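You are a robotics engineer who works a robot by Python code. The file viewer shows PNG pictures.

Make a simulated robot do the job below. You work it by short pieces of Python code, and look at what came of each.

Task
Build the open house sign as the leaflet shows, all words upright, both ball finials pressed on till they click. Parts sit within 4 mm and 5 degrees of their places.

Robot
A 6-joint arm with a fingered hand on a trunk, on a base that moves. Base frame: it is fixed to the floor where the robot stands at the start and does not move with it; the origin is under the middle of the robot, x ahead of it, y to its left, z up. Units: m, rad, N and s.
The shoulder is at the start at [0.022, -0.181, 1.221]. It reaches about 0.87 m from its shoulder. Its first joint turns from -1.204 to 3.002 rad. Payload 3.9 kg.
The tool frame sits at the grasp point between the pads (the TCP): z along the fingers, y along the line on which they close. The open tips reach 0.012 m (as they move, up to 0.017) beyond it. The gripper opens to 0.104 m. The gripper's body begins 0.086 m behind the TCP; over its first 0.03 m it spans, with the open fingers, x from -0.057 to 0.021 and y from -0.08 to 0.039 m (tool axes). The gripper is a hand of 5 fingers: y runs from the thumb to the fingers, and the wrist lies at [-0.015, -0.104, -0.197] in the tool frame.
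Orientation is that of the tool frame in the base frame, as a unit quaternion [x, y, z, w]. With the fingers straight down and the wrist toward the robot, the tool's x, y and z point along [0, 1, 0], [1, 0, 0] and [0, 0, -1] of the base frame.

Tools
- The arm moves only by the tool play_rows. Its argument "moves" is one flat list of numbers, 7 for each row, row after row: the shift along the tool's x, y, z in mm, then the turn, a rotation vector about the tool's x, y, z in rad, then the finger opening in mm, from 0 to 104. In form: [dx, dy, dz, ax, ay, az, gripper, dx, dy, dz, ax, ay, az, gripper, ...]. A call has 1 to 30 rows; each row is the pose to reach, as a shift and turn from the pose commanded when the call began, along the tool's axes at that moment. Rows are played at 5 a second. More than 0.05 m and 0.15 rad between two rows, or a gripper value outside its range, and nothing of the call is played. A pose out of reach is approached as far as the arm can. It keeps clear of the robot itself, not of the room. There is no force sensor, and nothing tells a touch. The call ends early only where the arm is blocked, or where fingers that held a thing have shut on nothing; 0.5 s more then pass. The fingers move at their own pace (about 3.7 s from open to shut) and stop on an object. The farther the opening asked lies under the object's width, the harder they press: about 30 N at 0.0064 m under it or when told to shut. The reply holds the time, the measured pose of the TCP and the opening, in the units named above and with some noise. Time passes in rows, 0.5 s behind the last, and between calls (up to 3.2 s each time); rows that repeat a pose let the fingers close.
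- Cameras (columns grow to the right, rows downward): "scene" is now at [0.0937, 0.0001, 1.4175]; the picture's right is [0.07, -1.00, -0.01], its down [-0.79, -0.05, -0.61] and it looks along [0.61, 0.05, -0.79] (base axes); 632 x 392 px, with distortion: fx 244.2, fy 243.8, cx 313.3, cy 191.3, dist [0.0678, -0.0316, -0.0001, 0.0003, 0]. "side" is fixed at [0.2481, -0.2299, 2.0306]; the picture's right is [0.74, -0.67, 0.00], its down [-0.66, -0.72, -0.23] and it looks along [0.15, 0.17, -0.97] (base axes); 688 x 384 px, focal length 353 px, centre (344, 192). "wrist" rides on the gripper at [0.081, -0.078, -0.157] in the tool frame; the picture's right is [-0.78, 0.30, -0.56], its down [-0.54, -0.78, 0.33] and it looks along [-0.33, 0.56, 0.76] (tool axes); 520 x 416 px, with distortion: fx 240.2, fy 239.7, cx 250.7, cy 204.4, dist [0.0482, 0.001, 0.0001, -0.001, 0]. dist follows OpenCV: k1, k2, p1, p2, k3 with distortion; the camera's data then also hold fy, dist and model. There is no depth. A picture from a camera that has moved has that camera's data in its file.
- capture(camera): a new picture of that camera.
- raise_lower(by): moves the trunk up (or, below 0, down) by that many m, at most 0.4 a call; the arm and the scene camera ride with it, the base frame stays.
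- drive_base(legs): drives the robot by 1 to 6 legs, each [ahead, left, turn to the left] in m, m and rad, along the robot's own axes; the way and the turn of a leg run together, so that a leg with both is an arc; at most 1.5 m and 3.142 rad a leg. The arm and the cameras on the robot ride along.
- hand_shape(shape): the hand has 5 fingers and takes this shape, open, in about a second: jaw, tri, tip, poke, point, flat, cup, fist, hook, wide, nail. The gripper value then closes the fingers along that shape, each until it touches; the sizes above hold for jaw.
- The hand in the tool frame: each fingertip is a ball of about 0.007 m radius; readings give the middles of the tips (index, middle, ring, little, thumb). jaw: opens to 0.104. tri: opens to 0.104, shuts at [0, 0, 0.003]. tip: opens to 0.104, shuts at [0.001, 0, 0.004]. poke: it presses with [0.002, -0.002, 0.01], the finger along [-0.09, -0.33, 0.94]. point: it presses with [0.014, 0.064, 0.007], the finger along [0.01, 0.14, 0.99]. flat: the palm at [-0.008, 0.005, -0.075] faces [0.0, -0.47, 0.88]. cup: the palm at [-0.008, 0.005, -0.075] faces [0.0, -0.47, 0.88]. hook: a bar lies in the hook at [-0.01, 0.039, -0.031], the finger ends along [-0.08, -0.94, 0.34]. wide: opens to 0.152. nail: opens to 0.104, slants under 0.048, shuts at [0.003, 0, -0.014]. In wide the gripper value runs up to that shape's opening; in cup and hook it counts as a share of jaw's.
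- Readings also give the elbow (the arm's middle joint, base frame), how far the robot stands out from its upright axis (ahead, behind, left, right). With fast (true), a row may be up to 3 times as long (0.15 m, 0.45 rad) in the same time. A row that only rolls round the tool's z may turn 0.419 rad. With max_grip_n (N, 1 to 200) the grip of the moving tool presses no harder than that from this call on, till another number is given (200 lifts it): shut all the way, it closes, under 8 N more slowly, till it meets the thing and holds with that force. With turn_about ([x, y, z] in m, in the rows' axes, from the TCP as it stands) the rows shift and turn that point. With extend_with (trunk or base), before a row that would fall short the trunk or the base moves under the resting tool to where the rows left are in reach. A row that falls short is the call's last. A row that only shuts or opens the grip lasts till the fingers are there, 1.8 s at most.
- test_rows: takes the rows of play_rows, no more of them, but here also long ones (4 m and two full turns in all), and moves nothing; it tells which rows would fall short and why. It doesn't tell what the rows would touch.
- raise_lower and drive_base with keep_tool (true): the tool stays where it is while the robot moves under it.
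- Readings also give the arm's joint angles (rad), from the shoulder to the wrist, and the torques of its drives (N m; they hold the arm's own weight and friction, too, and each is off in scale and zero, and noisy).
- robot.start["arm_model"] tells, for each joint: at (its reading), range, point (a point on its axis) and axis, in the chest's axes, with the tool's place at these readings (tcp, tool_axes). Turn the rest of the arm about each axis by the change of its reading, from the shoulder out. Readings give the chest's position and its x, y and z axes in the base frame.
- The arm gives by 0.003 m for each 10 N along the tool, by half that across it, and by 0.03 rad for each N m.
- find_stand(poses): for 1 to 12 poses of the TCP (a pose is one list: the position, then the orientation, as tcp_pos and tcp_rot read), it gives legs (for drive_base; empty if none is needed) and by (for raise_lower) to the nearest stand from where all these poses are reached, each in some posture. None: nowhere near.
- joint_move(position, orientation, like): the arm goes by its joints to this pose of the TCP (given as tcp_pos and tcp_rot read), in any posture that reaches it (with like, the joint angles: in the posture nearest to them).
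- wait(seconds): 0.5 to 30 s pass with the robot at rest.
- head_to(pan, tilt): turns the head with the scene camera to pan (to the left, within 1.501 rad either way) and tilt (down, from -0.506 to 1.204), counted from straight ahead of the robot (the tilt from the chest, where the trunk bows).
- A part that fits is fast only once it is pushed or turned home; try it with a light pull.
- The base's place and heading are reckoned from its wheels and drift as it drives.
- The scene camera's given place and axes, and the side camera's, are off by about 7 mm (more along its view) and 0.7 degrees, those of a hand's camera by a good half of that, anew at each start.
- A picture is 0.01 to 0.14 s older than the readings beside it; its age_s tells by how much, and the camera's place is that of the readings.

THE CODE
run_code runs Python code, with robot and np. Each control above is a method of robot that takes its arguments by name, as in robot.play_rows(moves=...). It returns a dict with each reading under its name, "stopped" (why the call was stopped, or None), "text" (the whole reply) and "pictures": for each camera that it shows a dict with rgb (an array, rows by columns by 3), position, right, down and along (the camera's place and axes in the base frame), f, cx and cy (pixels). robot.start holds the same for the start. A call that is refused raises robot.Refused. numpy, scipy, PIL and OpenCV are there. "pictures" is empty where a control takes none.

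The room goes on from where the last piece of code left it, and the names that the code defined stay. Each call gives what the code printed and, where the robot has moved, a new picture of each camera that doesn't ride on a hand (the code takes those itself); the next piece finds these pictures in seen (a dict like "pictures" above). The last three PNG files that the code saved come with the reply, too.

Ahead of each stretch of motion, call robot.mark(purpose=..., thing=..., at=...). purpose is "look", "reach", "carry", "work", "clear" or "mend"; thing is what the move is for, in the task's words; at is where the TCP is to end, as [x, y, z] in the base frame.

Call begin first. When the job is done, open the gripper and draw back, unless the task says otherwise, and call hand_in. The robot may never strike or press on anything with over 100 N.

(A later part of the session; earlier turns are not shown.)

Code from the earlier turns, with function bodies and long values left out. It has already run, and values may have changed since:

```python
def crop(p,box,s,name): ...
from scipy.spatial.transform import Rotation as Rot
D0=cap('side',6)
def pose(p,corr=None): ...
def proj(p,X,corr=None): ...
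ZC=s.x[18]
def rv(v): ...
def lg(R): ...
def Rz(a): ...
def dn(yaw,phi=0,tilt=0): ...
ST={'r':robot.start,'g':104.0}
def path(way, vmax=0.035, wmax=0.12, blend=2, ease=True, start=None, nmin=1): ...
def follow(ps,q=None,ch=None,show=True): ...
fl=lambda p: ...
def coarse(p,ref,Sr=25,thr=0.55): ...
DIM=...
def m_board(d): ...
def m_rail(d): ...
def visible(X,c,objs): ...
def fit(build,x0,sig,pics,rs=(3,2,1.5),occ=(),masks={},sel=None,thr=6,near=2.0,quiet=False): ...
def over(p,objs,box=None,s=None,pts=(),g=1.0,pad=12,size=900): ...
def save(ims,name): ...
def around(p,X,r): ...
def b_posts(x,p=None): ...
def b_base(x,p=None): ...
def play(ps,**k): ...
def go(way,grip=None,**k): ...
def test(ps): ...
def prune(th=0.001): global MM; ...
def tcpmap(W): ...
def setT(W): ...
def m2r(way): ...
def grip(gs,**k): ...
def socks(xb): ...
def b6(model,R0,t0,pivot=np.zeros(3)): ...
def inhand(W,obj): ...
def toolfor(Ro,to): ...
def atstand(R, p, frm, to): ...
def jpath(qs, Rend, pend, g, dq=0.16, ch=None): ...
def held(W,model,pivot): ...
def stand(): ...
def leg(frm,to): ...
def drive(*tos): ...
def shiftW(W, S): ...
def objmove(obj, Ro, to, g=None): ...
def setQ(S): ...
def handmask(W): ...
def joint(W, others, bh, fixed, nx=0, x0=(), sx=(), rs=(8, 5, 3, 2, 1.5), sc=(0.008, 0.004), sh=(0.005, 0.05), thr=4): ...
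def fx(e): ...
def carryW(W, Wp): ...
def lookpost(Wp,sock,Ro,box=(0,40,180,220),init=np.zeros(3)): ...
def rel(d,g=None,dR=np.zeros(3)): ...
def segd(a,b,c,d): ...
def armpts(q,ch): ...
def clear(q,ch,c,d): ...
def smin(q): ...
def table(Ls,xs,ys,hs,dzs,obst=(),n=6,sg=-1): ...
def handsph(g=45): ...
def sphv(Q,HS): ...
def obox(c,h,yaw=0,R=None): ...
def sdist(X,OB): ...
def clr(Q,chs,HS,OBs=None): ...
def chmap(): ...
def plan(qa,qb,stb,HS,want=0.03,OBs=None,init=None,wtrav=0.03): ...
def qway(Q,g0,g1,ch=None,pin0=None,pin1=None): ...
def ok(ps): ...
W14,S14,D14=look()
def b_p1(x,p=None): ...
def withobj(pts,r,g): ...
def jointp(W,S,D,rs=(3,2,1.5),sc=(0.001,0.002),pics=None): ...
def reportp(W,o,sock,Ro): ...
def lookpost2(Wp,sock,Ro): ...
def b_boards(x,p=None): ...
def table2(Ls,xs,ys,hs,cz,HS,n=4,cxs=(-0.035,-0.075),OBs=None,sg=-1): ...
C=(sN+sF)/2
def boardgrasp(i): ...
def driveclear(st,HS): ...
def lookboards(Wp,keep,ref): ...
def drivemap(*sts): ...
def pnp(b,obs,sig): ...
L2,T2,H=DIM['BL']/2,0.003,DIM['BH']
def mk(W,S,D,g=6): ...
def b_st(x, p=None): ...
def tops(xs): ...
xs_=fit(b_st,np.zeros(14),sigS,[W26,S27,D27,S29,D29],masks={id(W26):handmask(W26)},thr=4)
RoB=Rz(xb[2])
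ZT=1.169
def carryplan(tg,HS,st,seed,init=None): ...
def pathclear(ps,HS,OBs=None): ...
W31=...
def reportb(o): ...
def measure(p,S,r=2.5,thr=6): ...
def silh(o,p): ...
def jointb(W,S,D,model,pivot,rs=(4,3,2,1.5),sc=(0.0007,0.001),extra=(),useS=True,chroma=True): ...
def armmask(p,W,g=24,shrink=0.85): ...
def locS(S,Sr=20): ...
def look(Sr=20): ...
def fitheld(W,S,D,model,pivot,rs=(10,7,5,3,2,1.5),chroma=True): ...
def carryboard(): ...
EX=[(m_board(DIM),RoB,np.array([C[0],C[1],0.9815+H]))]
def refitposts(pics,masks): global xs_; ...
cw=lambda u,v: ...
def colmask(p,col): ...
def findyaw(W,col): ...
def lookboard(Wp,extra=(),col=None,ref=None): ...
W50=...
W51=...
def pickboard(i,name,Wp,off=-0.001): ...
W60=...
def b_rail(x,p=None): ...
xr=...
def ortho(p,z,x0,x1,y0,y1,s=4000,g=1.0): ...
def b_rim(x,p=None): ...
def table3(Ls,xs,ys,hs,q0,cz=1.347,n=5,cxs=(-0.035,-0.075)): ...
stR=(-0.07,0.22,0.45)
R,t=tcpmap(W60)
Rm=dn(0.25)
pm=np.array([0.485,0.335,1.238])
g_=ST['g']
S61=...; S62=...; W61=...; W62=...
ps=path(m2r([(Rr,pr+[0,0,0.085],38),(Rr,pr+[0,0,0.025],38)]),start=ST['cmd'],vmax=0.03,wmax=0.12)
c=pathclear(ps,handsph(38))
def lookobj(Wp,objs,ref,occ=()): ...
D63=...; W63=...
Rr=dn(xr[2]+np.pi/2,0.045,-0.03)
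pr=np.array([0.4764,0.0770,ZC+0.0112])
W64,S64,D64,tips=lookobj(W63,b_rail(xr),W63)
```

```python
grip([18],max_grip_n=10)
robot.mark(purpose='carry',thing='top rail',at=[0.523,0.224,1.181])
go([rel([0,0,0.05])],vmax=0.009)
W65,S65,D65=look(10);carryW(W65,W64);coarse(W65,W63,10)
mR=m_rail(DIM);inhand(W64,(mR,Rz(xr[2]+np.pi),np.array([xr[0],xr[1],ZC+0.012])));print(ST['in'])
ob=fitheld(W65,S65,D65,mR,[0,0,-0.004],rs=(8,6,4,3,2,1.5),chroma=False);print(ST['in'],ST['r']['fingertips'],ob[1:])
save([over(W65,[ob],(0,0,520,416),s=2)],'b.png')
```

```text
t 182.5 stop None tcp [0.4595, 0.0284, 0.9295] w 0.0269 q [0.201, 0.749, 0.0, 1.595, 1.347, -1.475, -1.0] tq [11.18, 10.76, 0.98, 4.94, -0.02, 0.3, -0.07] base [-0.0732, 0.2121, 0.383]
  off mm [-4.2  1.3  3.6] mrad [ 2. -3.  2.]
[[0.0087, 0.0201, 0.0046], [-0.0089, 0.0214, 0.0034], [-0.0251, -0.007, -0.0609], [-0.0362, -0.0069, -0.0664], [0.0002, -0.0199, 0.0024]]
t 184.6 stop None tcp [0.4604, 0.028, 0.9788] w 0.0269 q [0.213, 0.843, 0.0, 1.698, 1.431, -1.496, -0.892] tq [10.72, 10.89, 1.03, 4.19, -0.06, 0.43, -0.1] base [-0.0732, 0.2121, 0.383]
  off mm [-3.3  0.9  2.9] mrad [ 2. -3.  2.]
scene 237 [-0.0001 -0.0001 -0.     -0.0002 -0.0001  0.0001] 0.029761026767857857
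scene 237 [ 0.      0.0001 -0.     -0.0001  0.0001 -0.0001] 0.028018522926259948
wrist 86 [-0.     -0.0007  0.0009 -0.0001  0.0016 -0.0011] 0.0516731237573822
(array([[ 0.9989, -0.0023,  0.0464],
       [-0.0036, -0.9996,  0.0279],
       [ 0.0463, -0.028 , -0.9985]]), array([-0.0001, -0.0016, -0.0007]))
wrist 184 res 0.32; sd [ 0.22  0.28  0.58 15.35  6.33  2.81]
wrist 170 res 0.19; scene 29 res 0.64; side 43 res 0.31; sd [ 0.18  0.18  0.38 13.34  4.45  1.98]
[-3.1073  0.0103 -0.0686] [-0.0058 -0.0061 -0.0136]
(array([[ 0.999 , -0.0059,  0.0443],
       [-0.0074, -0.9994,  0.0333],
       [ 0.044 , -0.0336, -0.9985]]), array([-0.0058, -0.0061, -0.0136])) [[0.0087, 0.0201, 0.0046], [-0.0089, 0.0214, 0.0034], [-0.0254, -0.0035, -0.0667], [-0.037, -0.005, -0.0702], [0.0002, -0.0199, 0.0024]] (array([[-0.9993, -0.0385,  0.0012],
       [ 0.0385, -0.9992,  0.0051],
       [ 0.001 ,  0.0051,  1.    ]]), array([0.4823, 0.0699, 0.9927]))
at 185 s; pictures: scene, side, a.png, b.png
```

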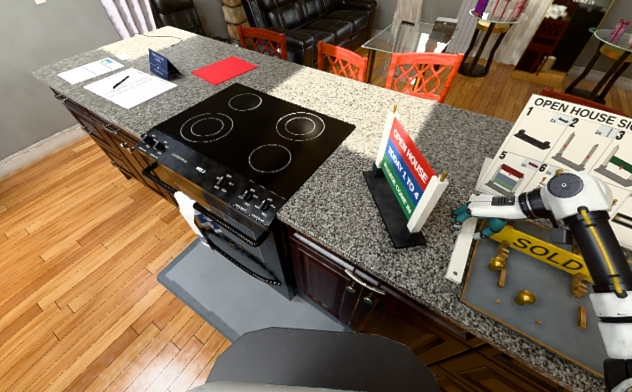

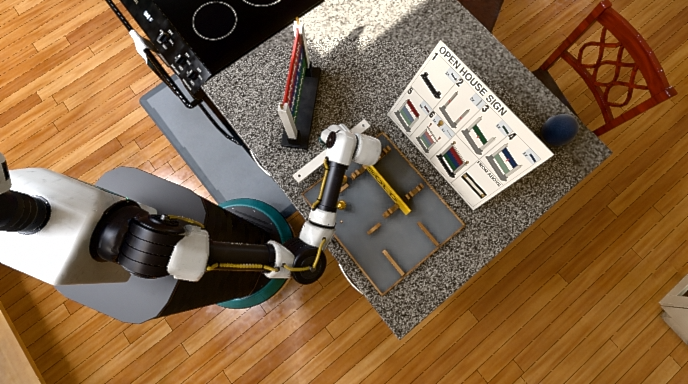

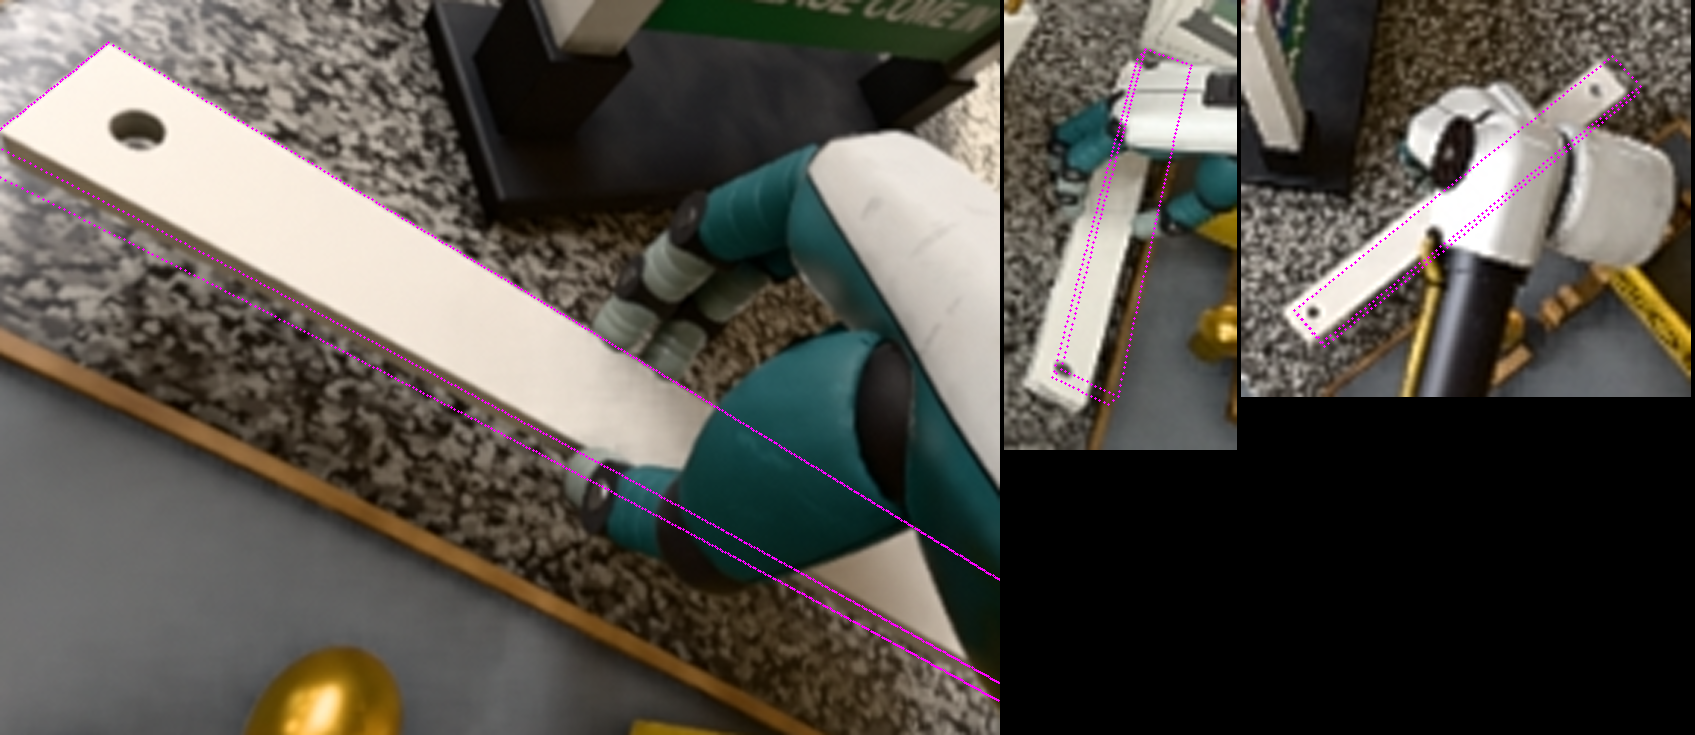

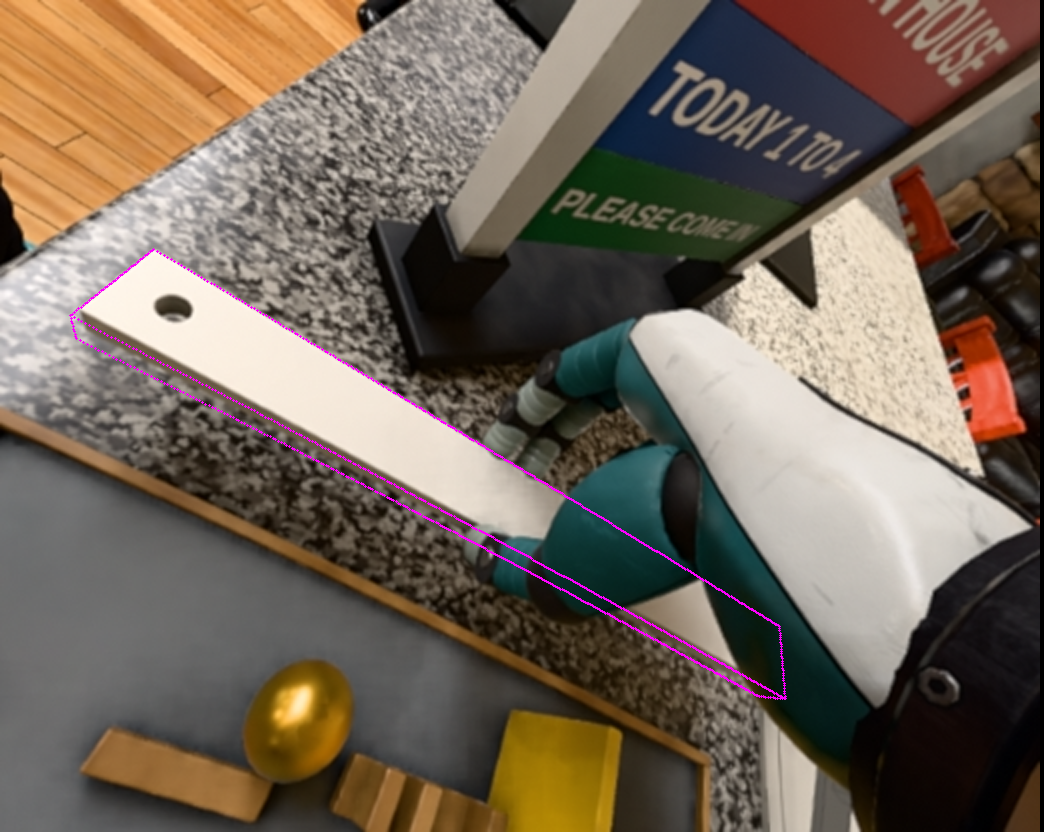

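```python
E_,B_=m_rail(dict(rl=0.2903,rw=0.0302,rt=0.012));mRt=(E_[(np.abs(E_[:,:,2])<1e-9).all(1)],B_);HU=0.129
def fitrail(W,S,D,rs=(6,4,3,2,1.5),use=3,sig=[.001]*3+[.03]*3):
    bh=held(W,mRt,[0,0,-0.004]);ms=mk(W,S,D)
    x=fit(bh,np.zeros(6),np.array(sig)*[.3,.3,.3,1,1,1],[W],rs=rs[:3],masks=ms,thr=15,quiet=True);inhand(W,bh(x)[0]);bh=held(W,mRt,[0,0,-0.004])
    x=fit(bh,np.zeros(6),sig,[W,D,S][:use],rs=rs[2:],masks=ms,thr=10);inhand(W,bh(x)[0]);o=bh(x)
    hs=[o[0][2]+o[0][1]@[s*HU,0,0] for s in (-1,1)];print('IN',ST['in'][0][:,0],ST['in'][0][:,1],ST['in'][1])
    save([over(W,o,(20,100,390,360),size=1000,pts=hs),over(S,o,size=450,pts=hs),over(D,o,size=450,pts=hs)],'a.png');return o[0]
inhand(W64,(mR,Rz(xr[2]+np.pi),np.array([xr[0],xr[1]+0.0018,ZC+0.012])))
ob=fitrail(W65,S65,D65);print(ob[1:])
HSr=withobj([[u,v,-0.006] for u in np.linspace(-0.138,0.138,13) for v in (-0.008,0.008)],0.011,27);setT(W65)
stP=(-0.12,0.69,0.1);ZR=ZT+0.012
Ls=[toolfor(RoB,[C[0],C[1],z]) for z in (ZR+0.06,ZR+0.03,ZR)]
table3(Ls,[stP[0]],[stP[1]],[stP[2]],np.array([1.1,.3,0,1.05,-.2,-1.6,.7]));table3(Ls,np.arange(-0.18,-0.04,0.01),np.arange(0.6,0.73,0.02),np.arange(-0.2,0.15,0.05),np.array([1.1,.3,0,1.05,-.2,-1.6,.7]))
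```

```text
wrist 176 res 0.11; side 49 res 0.13; scene 49 res 0.14; sd [0.15 0.12 0.24 4.42 2.86 1.22]
IN [0.9979 0.0052 0.0641] [ 0.0058 -0.9999 -0.0105] [0.0003 0.0014 0.0001]
(array([[-0.9985, -0.0513, -0.0196],
       [ 0.0516, -0.9985, -0.0164],
       [-0.0188, -0.0174,  0.9997]]), array([0.476 , 0.078 , 0.9796]))
tcp in map [0.4762 0.0766 0.9796] cmd-map mm [-12.6 -49.5  -3.8] mrad [ -0.6   5.3 -72.8]
  0.24 [-0.12  0.69  0.1 ] m0.24 s0.095| m0.39 s0.075| [ 1.1   0.35  0.    1.2  -0.21 -1.76  0.63]
  0.31 [-0.12  0.68 -0.  ] m0.31 s0.093| m0.31 s0.063| [ 1.17  0.19  0.    1.08 -0.3  -1.7   0.62]
  0.31 [-0.13  0.72  0.1 ] m0.32 s0.084| m0.31 s0.059| [ 1.15  0.39  0.    1.08 -0.18 -1.69  0.61]
  0.31 [-0.12  0.72  0.05] m0.32 s0.087| m0.31 s0.060| [ 1.16  0.33  0.    1.08 -0.21 -1.69  0.6 ]
  0.31 [-0.11  0.72 -0.  ] m0.32 s0.089| m0.31 s0.061| [ 1.16  0.27  0.    1.08 -0.23 -1.68  0.58]
  0.30 [-0.13  0.68  0.05] m0.30 s0.091| m0.31 s0.062| [ 1.16  0.25  0.    1.08 -0.28 -1.7   0.63]
at 185 s; pictures: a.png
```

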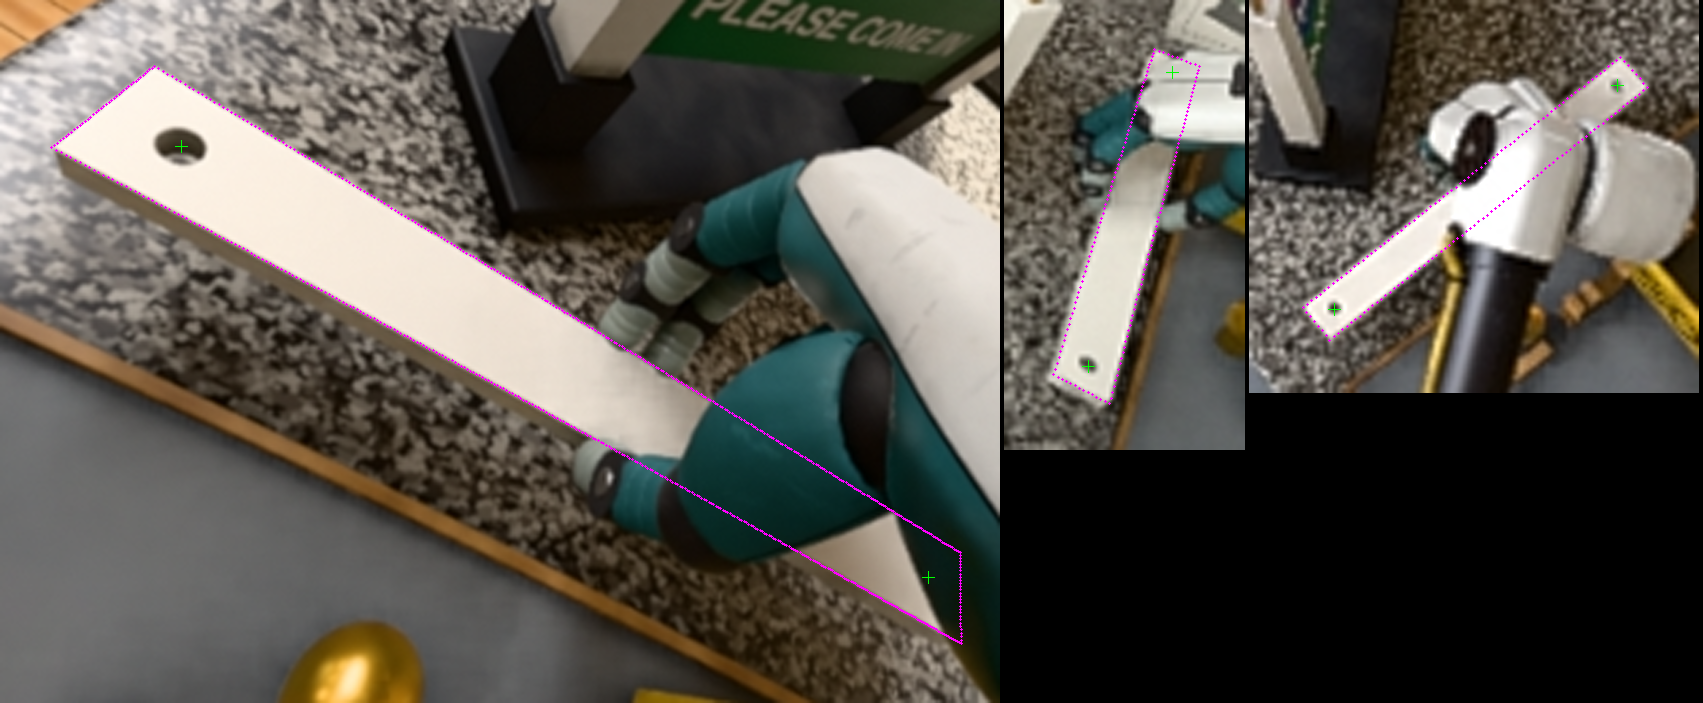

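```python
stP=(-0.12,0.68,0.0);cha,sta=chmap()
Rt,pt=atstand(*toolfor(RoB,[C[0],C[1],ZR+0.062]),stP,sta);print(pt)
way=[toolfor(Rz(3.0),[0.51,0.05,1.06])+(18,),toolfor(Rz(2.2),[0.60,0.05,1.19])+(18,),(Rt,pt,18)]
ps=path(m2r(way),start=ST['cmd'],vmax=0.026,wmax=0.11,blend=4)
print(pathclear(ps,HSr),ok(ps));q=follow(ps,show=False)
chs=[atstand(*cha,sta,sta+(np.array(stP)-sta)*f) for f in np.linspace(0,1,16)];print(clr(np.tile(q,(16,1)),chs,HSr).min(1).round(3))
```

```text
[0.6786 0.1434 1.243 ]
path clear [0.038 0.031 0.033 0.045 0.062 0.069 0.056 0.049 0.052 0.059 0.066 0.077 0.081 0.085 0.089 0.09  0.07  0.053 0.039 0.032 0.032 0.033] marg 0.24 [ 1.19  0.2   0.    1.05 -0.3  -1.69  0.61]
22 every row is in reach
0.031159744201294293 True
rows 22 max err 0.0000 min margin 0.24 max dq 0.14 [ 1.19  0.2   0.    1.05 -0.3  -1.69  0.61]
[0.033 0.03  0.029 0.031 0.038 0.047 0.059 0.074 0.073 0.063 0.054 0.045 0.036 0.03  0.028 0.028]
at 185 s; pictures: scene, side
```

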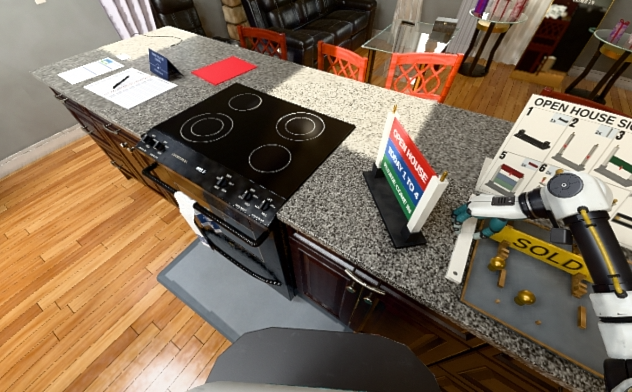

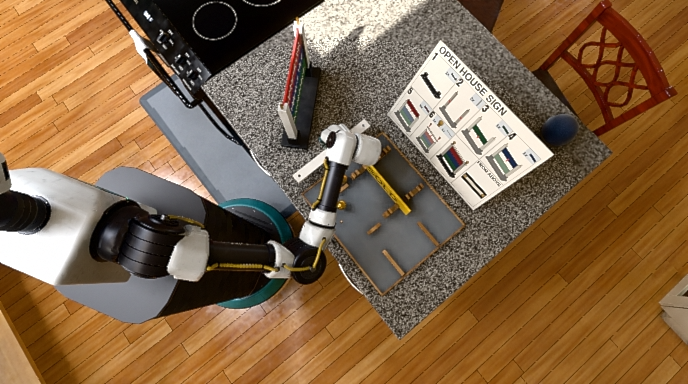

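```python
X,r=sphv(np.atleast_2d(q),HSr)[:2];c=clr(np.tile(q,(16,1)),chs,HSr)
for k in (0,2,4,14):
    i=c[k].argmin();print(k,i,len(HSr),r[i],chs[k][0]@X[0,i]+chs[k][1],c[k,i])
print(ST['r']['elbow'] if 'elbow' in ST['r'] else ST['r'].keys())
```

```text
0 46 45 0.06 [0.3732 0.1552 1.2701] 0.033366041643983074
2 46 45 0.06 [0.3614 0.1894 1.2701] 0.028598942509433234
4 46 45 0.06 [0.348  0.224  1.2701] 0.037720938313628785
14 42 45 0.011 [0.6189 0.3485 1.2325] 0.02814670117903306
[0.1644, -0.1503, 1.1403]
at 185 s; pictures: none, as the robot has not moved
```

```python
way[-1]=(Rt,pt+[0,0,0.005],18)
ps=path(m2r(way),start=ST['cmd'],vmax=0.026,wmax=0.11,blend=4)
if ok(ps):
    play(ps);W66,S66,D66=look(10);carryW(W66,W65);coarse(W66,D0,12);ob=fitrail(W66,S66,D66,use=2);print(ob[1:])
    HSr=withobj([[u,v,-0.006] for u in np.linspace(-0.138,0.138,13) for v in (-0.008,0.008)],0.011,27)
    if driveclear(stP,HSr)>0.022 and ST['r']['grip_width']>0.024:
        drivemap(stP);W67,S67,D67=look(22);print(chmap()[1]);coarse(W67,W31,12);ob=fitrail(W67,S67,D67);print(ob[1:]);crop(W67,(0,0,520,416),2,'b.png')
```

```text
22 every row is in reach
t 189.8 stop None tcp [0.67, 0.0793, 1.2462] w 0.0271 q [1.19, 0.185, 0.0, 1.073, -0.312, -1.712, 0.604] tq [20.87, 1.74, 0.96, 6.11, -1.01, 0.68, -0.09] base [-0.0732, 0.2121, 0.383]
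  off mm [-1.7  0.2  3. ] mrad [-1. -3.  5.]
scene 218 [ 0.0001 -0.      0.0002 -0.0004 -0.0001  0.0003] 0.027072209342151154
scene 219 [ 0.      0.0001 -0.     -0.0001  0.0001 -0.0001] 0.029159370328628142
wrist 89 [ 0.001   0.0005 -0.0021 -0.0044  0.0005 -0.0015] 0.06696584997851573
wrist 139 res 0.20; side 31 res 0.49; sd [0.5  0.39 0.69 7.01 8.21 2.58]
IN [0.974  0.089  0.2084] [ 0.088 -0.996  0.014] [0.0136 0.0007 0.0007]
(array([[ 0.483 , -0.8738,  0.056 ],
       [ 0.8632,  0.4859,  0.1373],
       [-0.1472, -0.0179,  0.9889]]), array([0.685 , 0.1566, 1.246 ]))
drive clear [0.035 0.032 0.031 0.035 0.042 0.052 0.065 0.079 0.071 0.061 0.051 0.041 0.032 0.024 0.021 0.021]
at 190 s; pictures: scene, side, a.png
```

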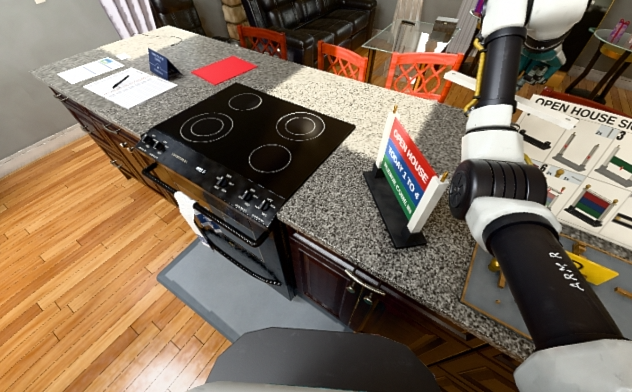

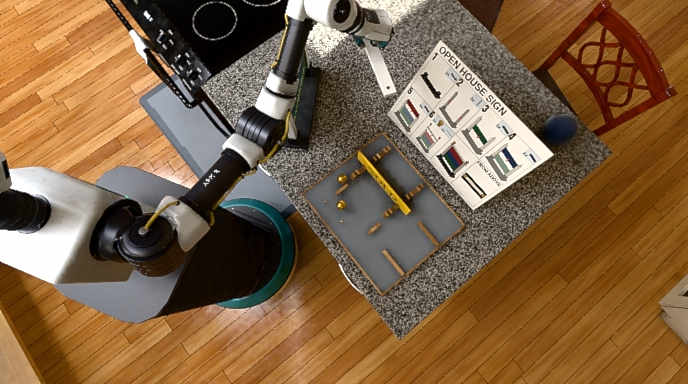

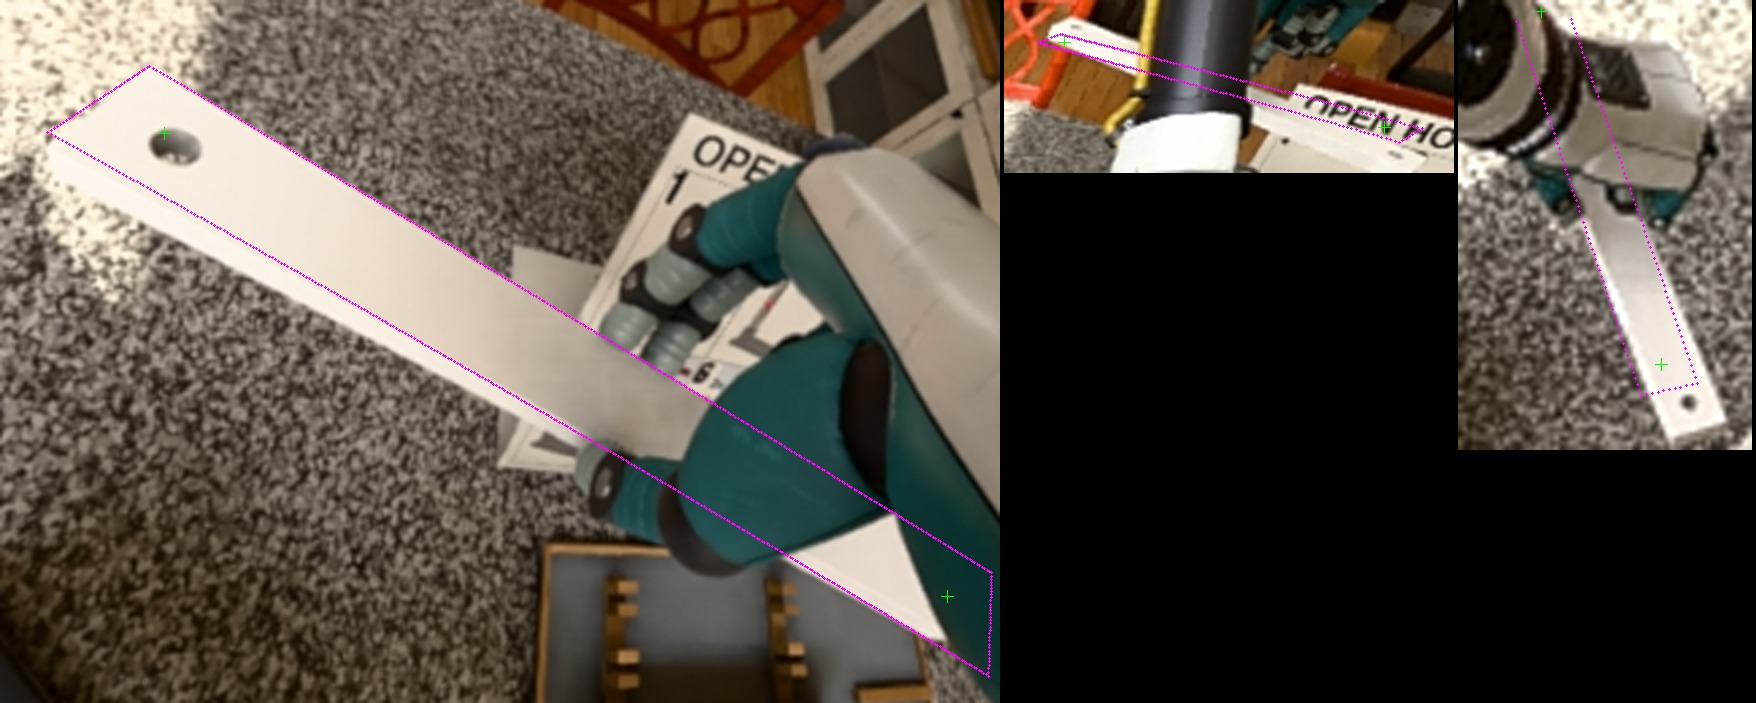

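```python
def blob(p,X,r):
    u=proj(p,X)[0];g=p['rgb'].astype(float).mean(2);yy,xx=np.mgrid[:g.shape[0],:g.shape[1]]+0.5
    for k in range(4):
        m=np.hypot(xx-u[0],yy-u[1])<r;hi=np.percentile(g[m],80);d=np.clip(hi-g[m]-8,0,None if r<8 else 35);u=np.array([(xx[m]*d).sum(),(yy[m]*d).sum()])/d.sum()
    return u
IN65=(Rot.from_matrix(np.c_[[0.9979,0.0052,0.0641],[0.0058,-0.9999,-0.0105],np.cross([0.9979,0.0052,0.0641],[0.0058,-0.9999,-0.0105])]).as_matrix(),np.array([0.0003,0.0014,0.0001]))
for W,S,D in ((W65,S65,D65),(W66,S66,D66)):
    ST['in']=IN65;o=held(W,mR,[0,0,-0.004])(np.zeros(6));hs=[o[0][2]+o[0][1]@[s*HU,0,0] for s in (-1,1)]
    print(blob(W,hs[1],14)-proj(W,hs[1])[0],blob(D,hs[0],4)-proj(D,hs[0])[0])
save([over(W,o,(20,100,390,360),size=1000,pts=hs),over(S,o,size=450,pts=hs),over(D,o,size=450,pts=hs)],'a.png');print(ST['r']['fingertips'])
```

```text
[-0.4866 -0.2283] [-0.3861  1.7628]
[-2.3798  0.1426] [0.1241 0.1244]
[[0.0087, 0.0201, 0.0046], [-0.0083, 0.0209, 0.0036], [-0.0254, -0.0035, -0.0667], [-0.037, -0.005, -0.0702], [0.0002, -0.0199, 0.0024]]
at 190 s; pictures: a.png
```

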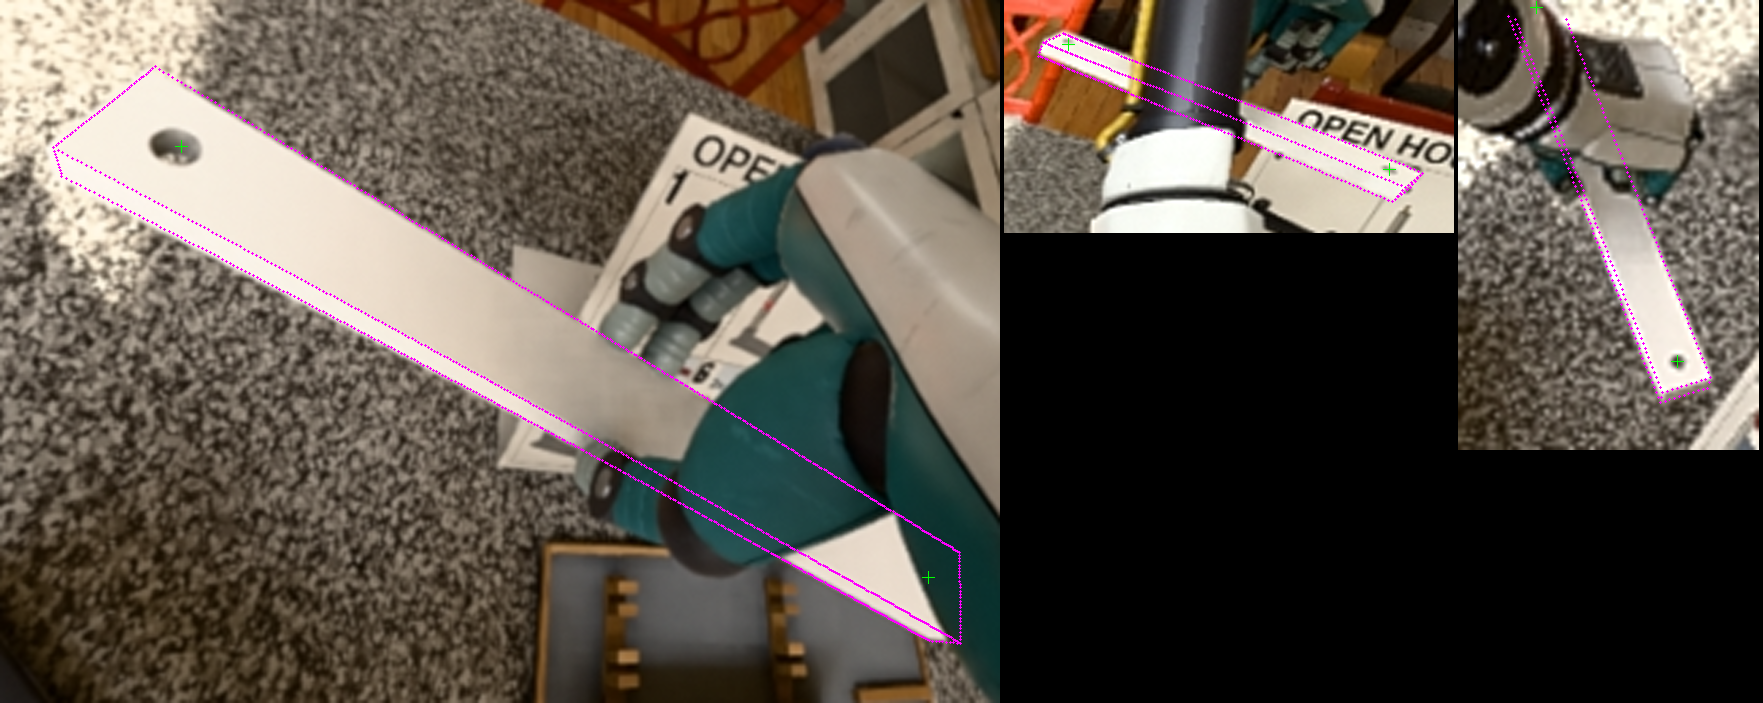

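```python
mR=m_rail(dict(rl=0.2903,rw=0.0302,rt=0.012))
HSr=withobj([[u,v,-0.006] for u in np.linspace(-0.138,0.138,13) for v in (-0.008,0.008)],0.011,27)
if driveclear(stP,HSr)>0.022:
    drivemap(stP);W67,S67,D67=look(22);print(chmap()[1]);coarse(W67,W31,12)
    ob=fitheld(W67,S67,D67,mR,[0,0,-0.004],rs=(4,3,3,3,2,1.5),chroma=False);print(ST['in'],ob[1:])
    save([over(W67,[ob]+b_st(xs_)+EX,(0,0,520,416),s=2.5)],'b.png')
```

```text
drive clear [0.035 0.032 0.031 0.035 0.042 0.052 0.065 0.079 0.071 0.063 0.054 0.047 0.041 0.038 0.038 0.038]
t 193.1 stop None tcp [0.5087, 0.2111, 1.2494] w 0.0267 q [1.232, 0.192, 0.0, 0.937, -0.304, -1.63, 0.62] tq [21.69, 2.01, 1.0, 6.23, -1.04, 0.75, -0.1] base [-0.0902, 0.6622, -0.093]
chest [-0.1377, 0.675, 1.3473]
scene 139 [-0.0045  0.0079 -0.0001 -0.0003 -0.0097 -0.0112] 0.02970484233340187
scene 197 [-0.     -0.0005 -0.      0.     -0.0006 -0.    ] 0.036314179264380186
[-0.1215  0.6781 -0.0067]
wrist 120 [-0.0005  0.0011 -0.0025 -0.001  -0.0006 -0.0008] 0.024378088530482955
wrist 187 res 0.14; scene 79 res 0.25; side 57 res 0.25; sd [0.11 0.06 0.12 5.88 4.66 0.68]
wrist 185 res 0.13; scene 76 res 0.21; side 57 res 0.22; sd [0.12 0.07 0.14 6.77 5.46 0.8 ]
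[-3.0836 -0.0047 -0.033 ] [-0.0003  0.0008 -0.0013]
(array([[ 0.9998,  0.0036,  0.0213],
       [ 0.0024, -0.9983,  0.0578],
       [ 0.0214, -0.0578, -0.9981]]), array([-0.0003,  0.0008, -0.0013])) (array([[ 0.7693, -0.6389,  0.0019],
       [ 0.6378,  0.7678, -0.0614],
       [ 0.0378,  0.0484,  0.9981]]), array([0.5128, 0.2808, 1.2501]))
at 193 s; pictures: scene, side, a.png, b.png
```

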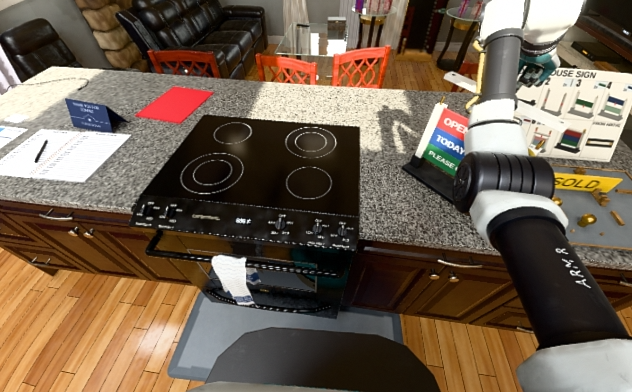

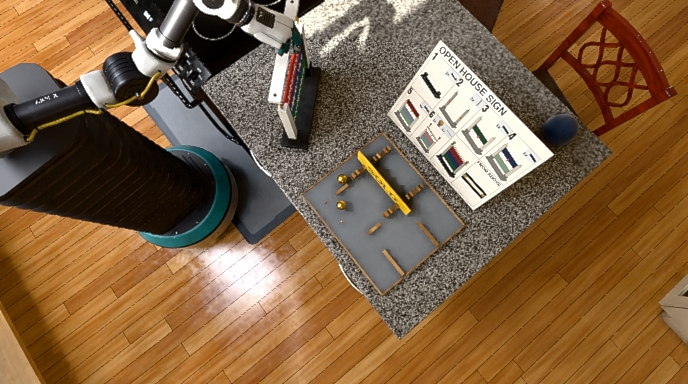

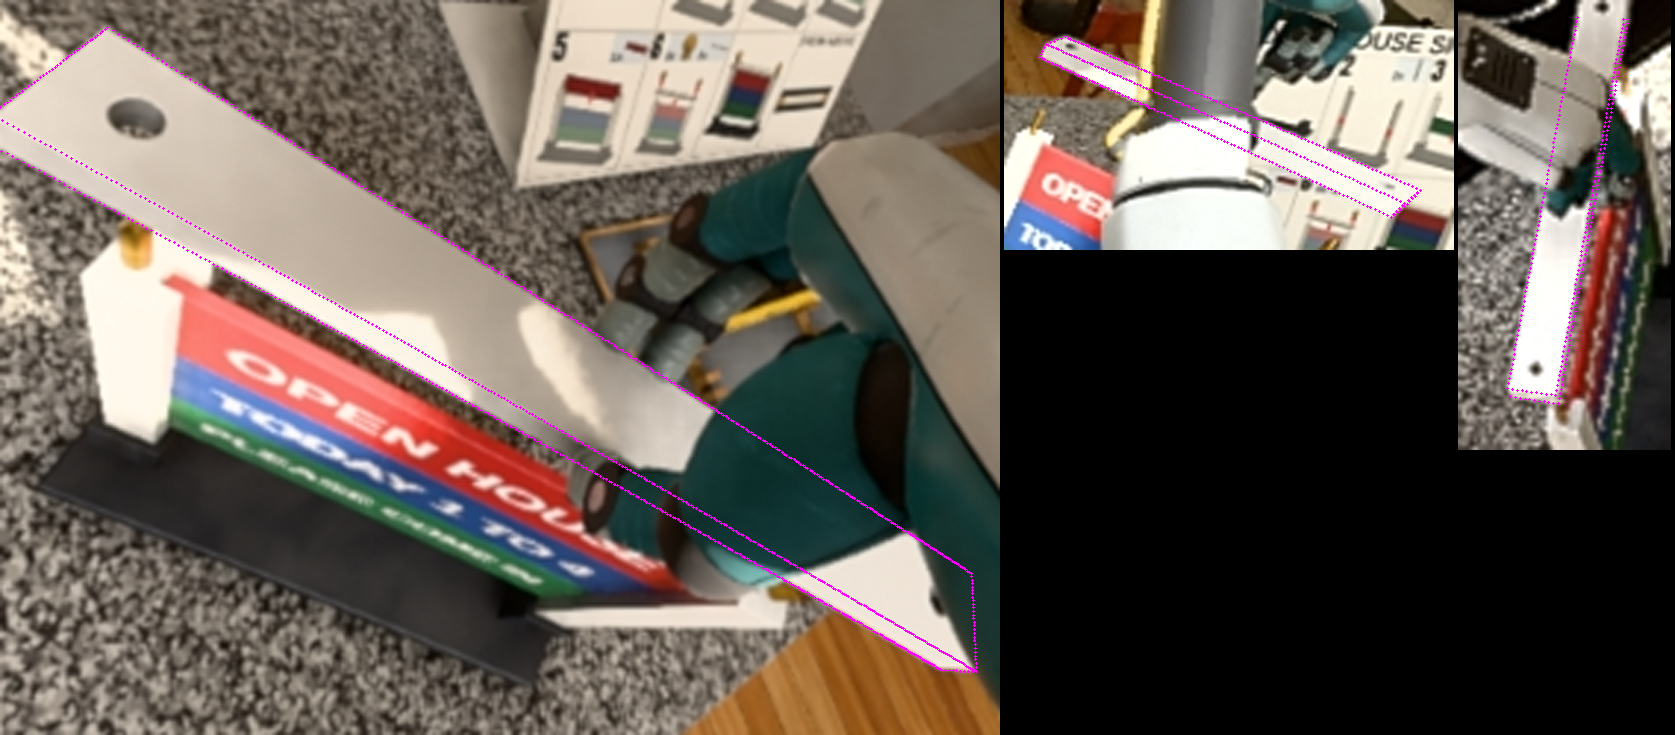

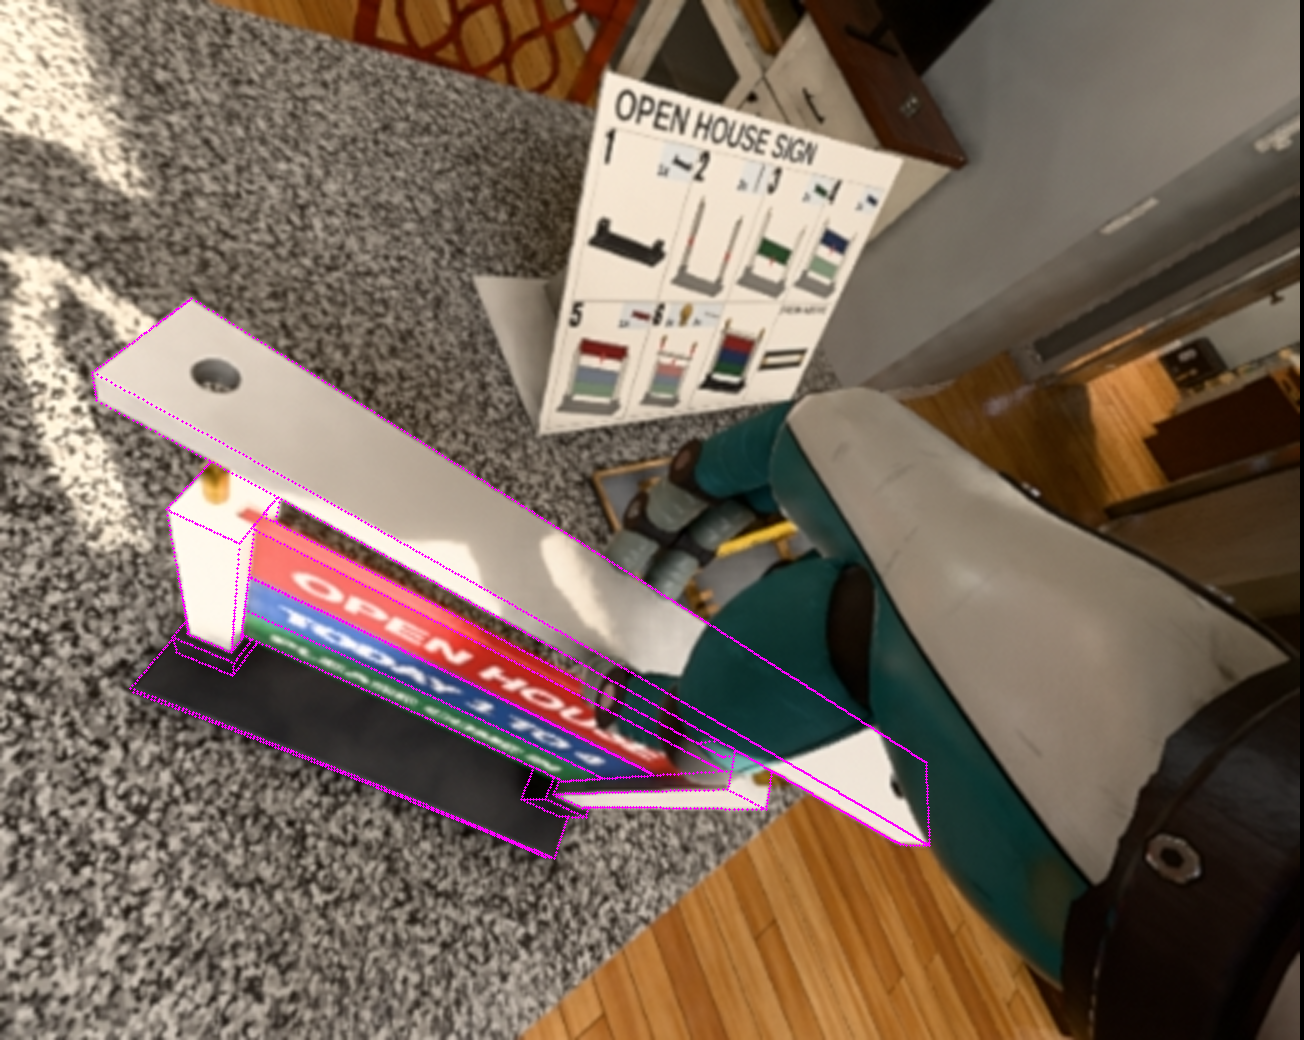

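```python
refitposts([W61,W62,W63,W65,S61,S62,S65,D63,D65],{id(w):handmask(w) for w in (W61,W62,W63,W65)})
def pegs(xs,h=0.025): return [t+R@[-0.004,0,DIM['pl']+h] for _,R,t in b_st(xs)[:2]]
pb,pt_=pegs(xs_,0),pegs(xs_);print(pb,pt_,np.linalg.norm(pt_[0]-pt_[1]))
o=b_st(xs_)
save([over(p,o,around(p,(pb[1]+pt_[1])/2,r),size=380,pts=[pb[1],pt_[1]]) for p,r in ((W61,22),(W62,30),(W67,25),(S61,12),(D65,10))],'a.png')
save([over(p,o,around(p,(pb[0]+pt_[0])/2,r),size=380,pts=[pb[0],pt_[0]]) for p,r in ((W51,25),(W67,25),(S61,14),(S65,14),(D65,10))],'b.png')
save([over(W50,o,(0,0,130,130),size=800,pts=[pb[1],pt_[1]])],'c.png')
```

```text
wrist 412 res 0.26; wrist 210 res 0.35; wrist 686 res 0.15; wrist 595 res 0.14; scene 191 res 0.24; scene 225 res 0.15; scene 226 res 0.14; side 104 res 0.24; side 104 res 0.24; sd [0.61 0.56 1.51 0.24 0.53 0.59 2.83 0.16 0.04 0.05 0.35 0.17 0.37 0.06]
posts [ -0.7  -2.3 -18.2   1.4   2.5  -0.6  -4.    1.2  -0.2   0.9   1.3   0.4   0.9   0.2] [array([-125. ,    0.8,  190.9]), array([125.4,   0.5, 190.7])]
[array([0.4173, 0.1979, 1.1692]), array([0.6166, 0.3623, 1.169 ])] [array([0.4173, 0.1979, 1.1942]), array([0.6167, 0.3622, 1.194 ])] 0.258391395609181
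at 193 s; pictures: a.png, b.png, c.png
```

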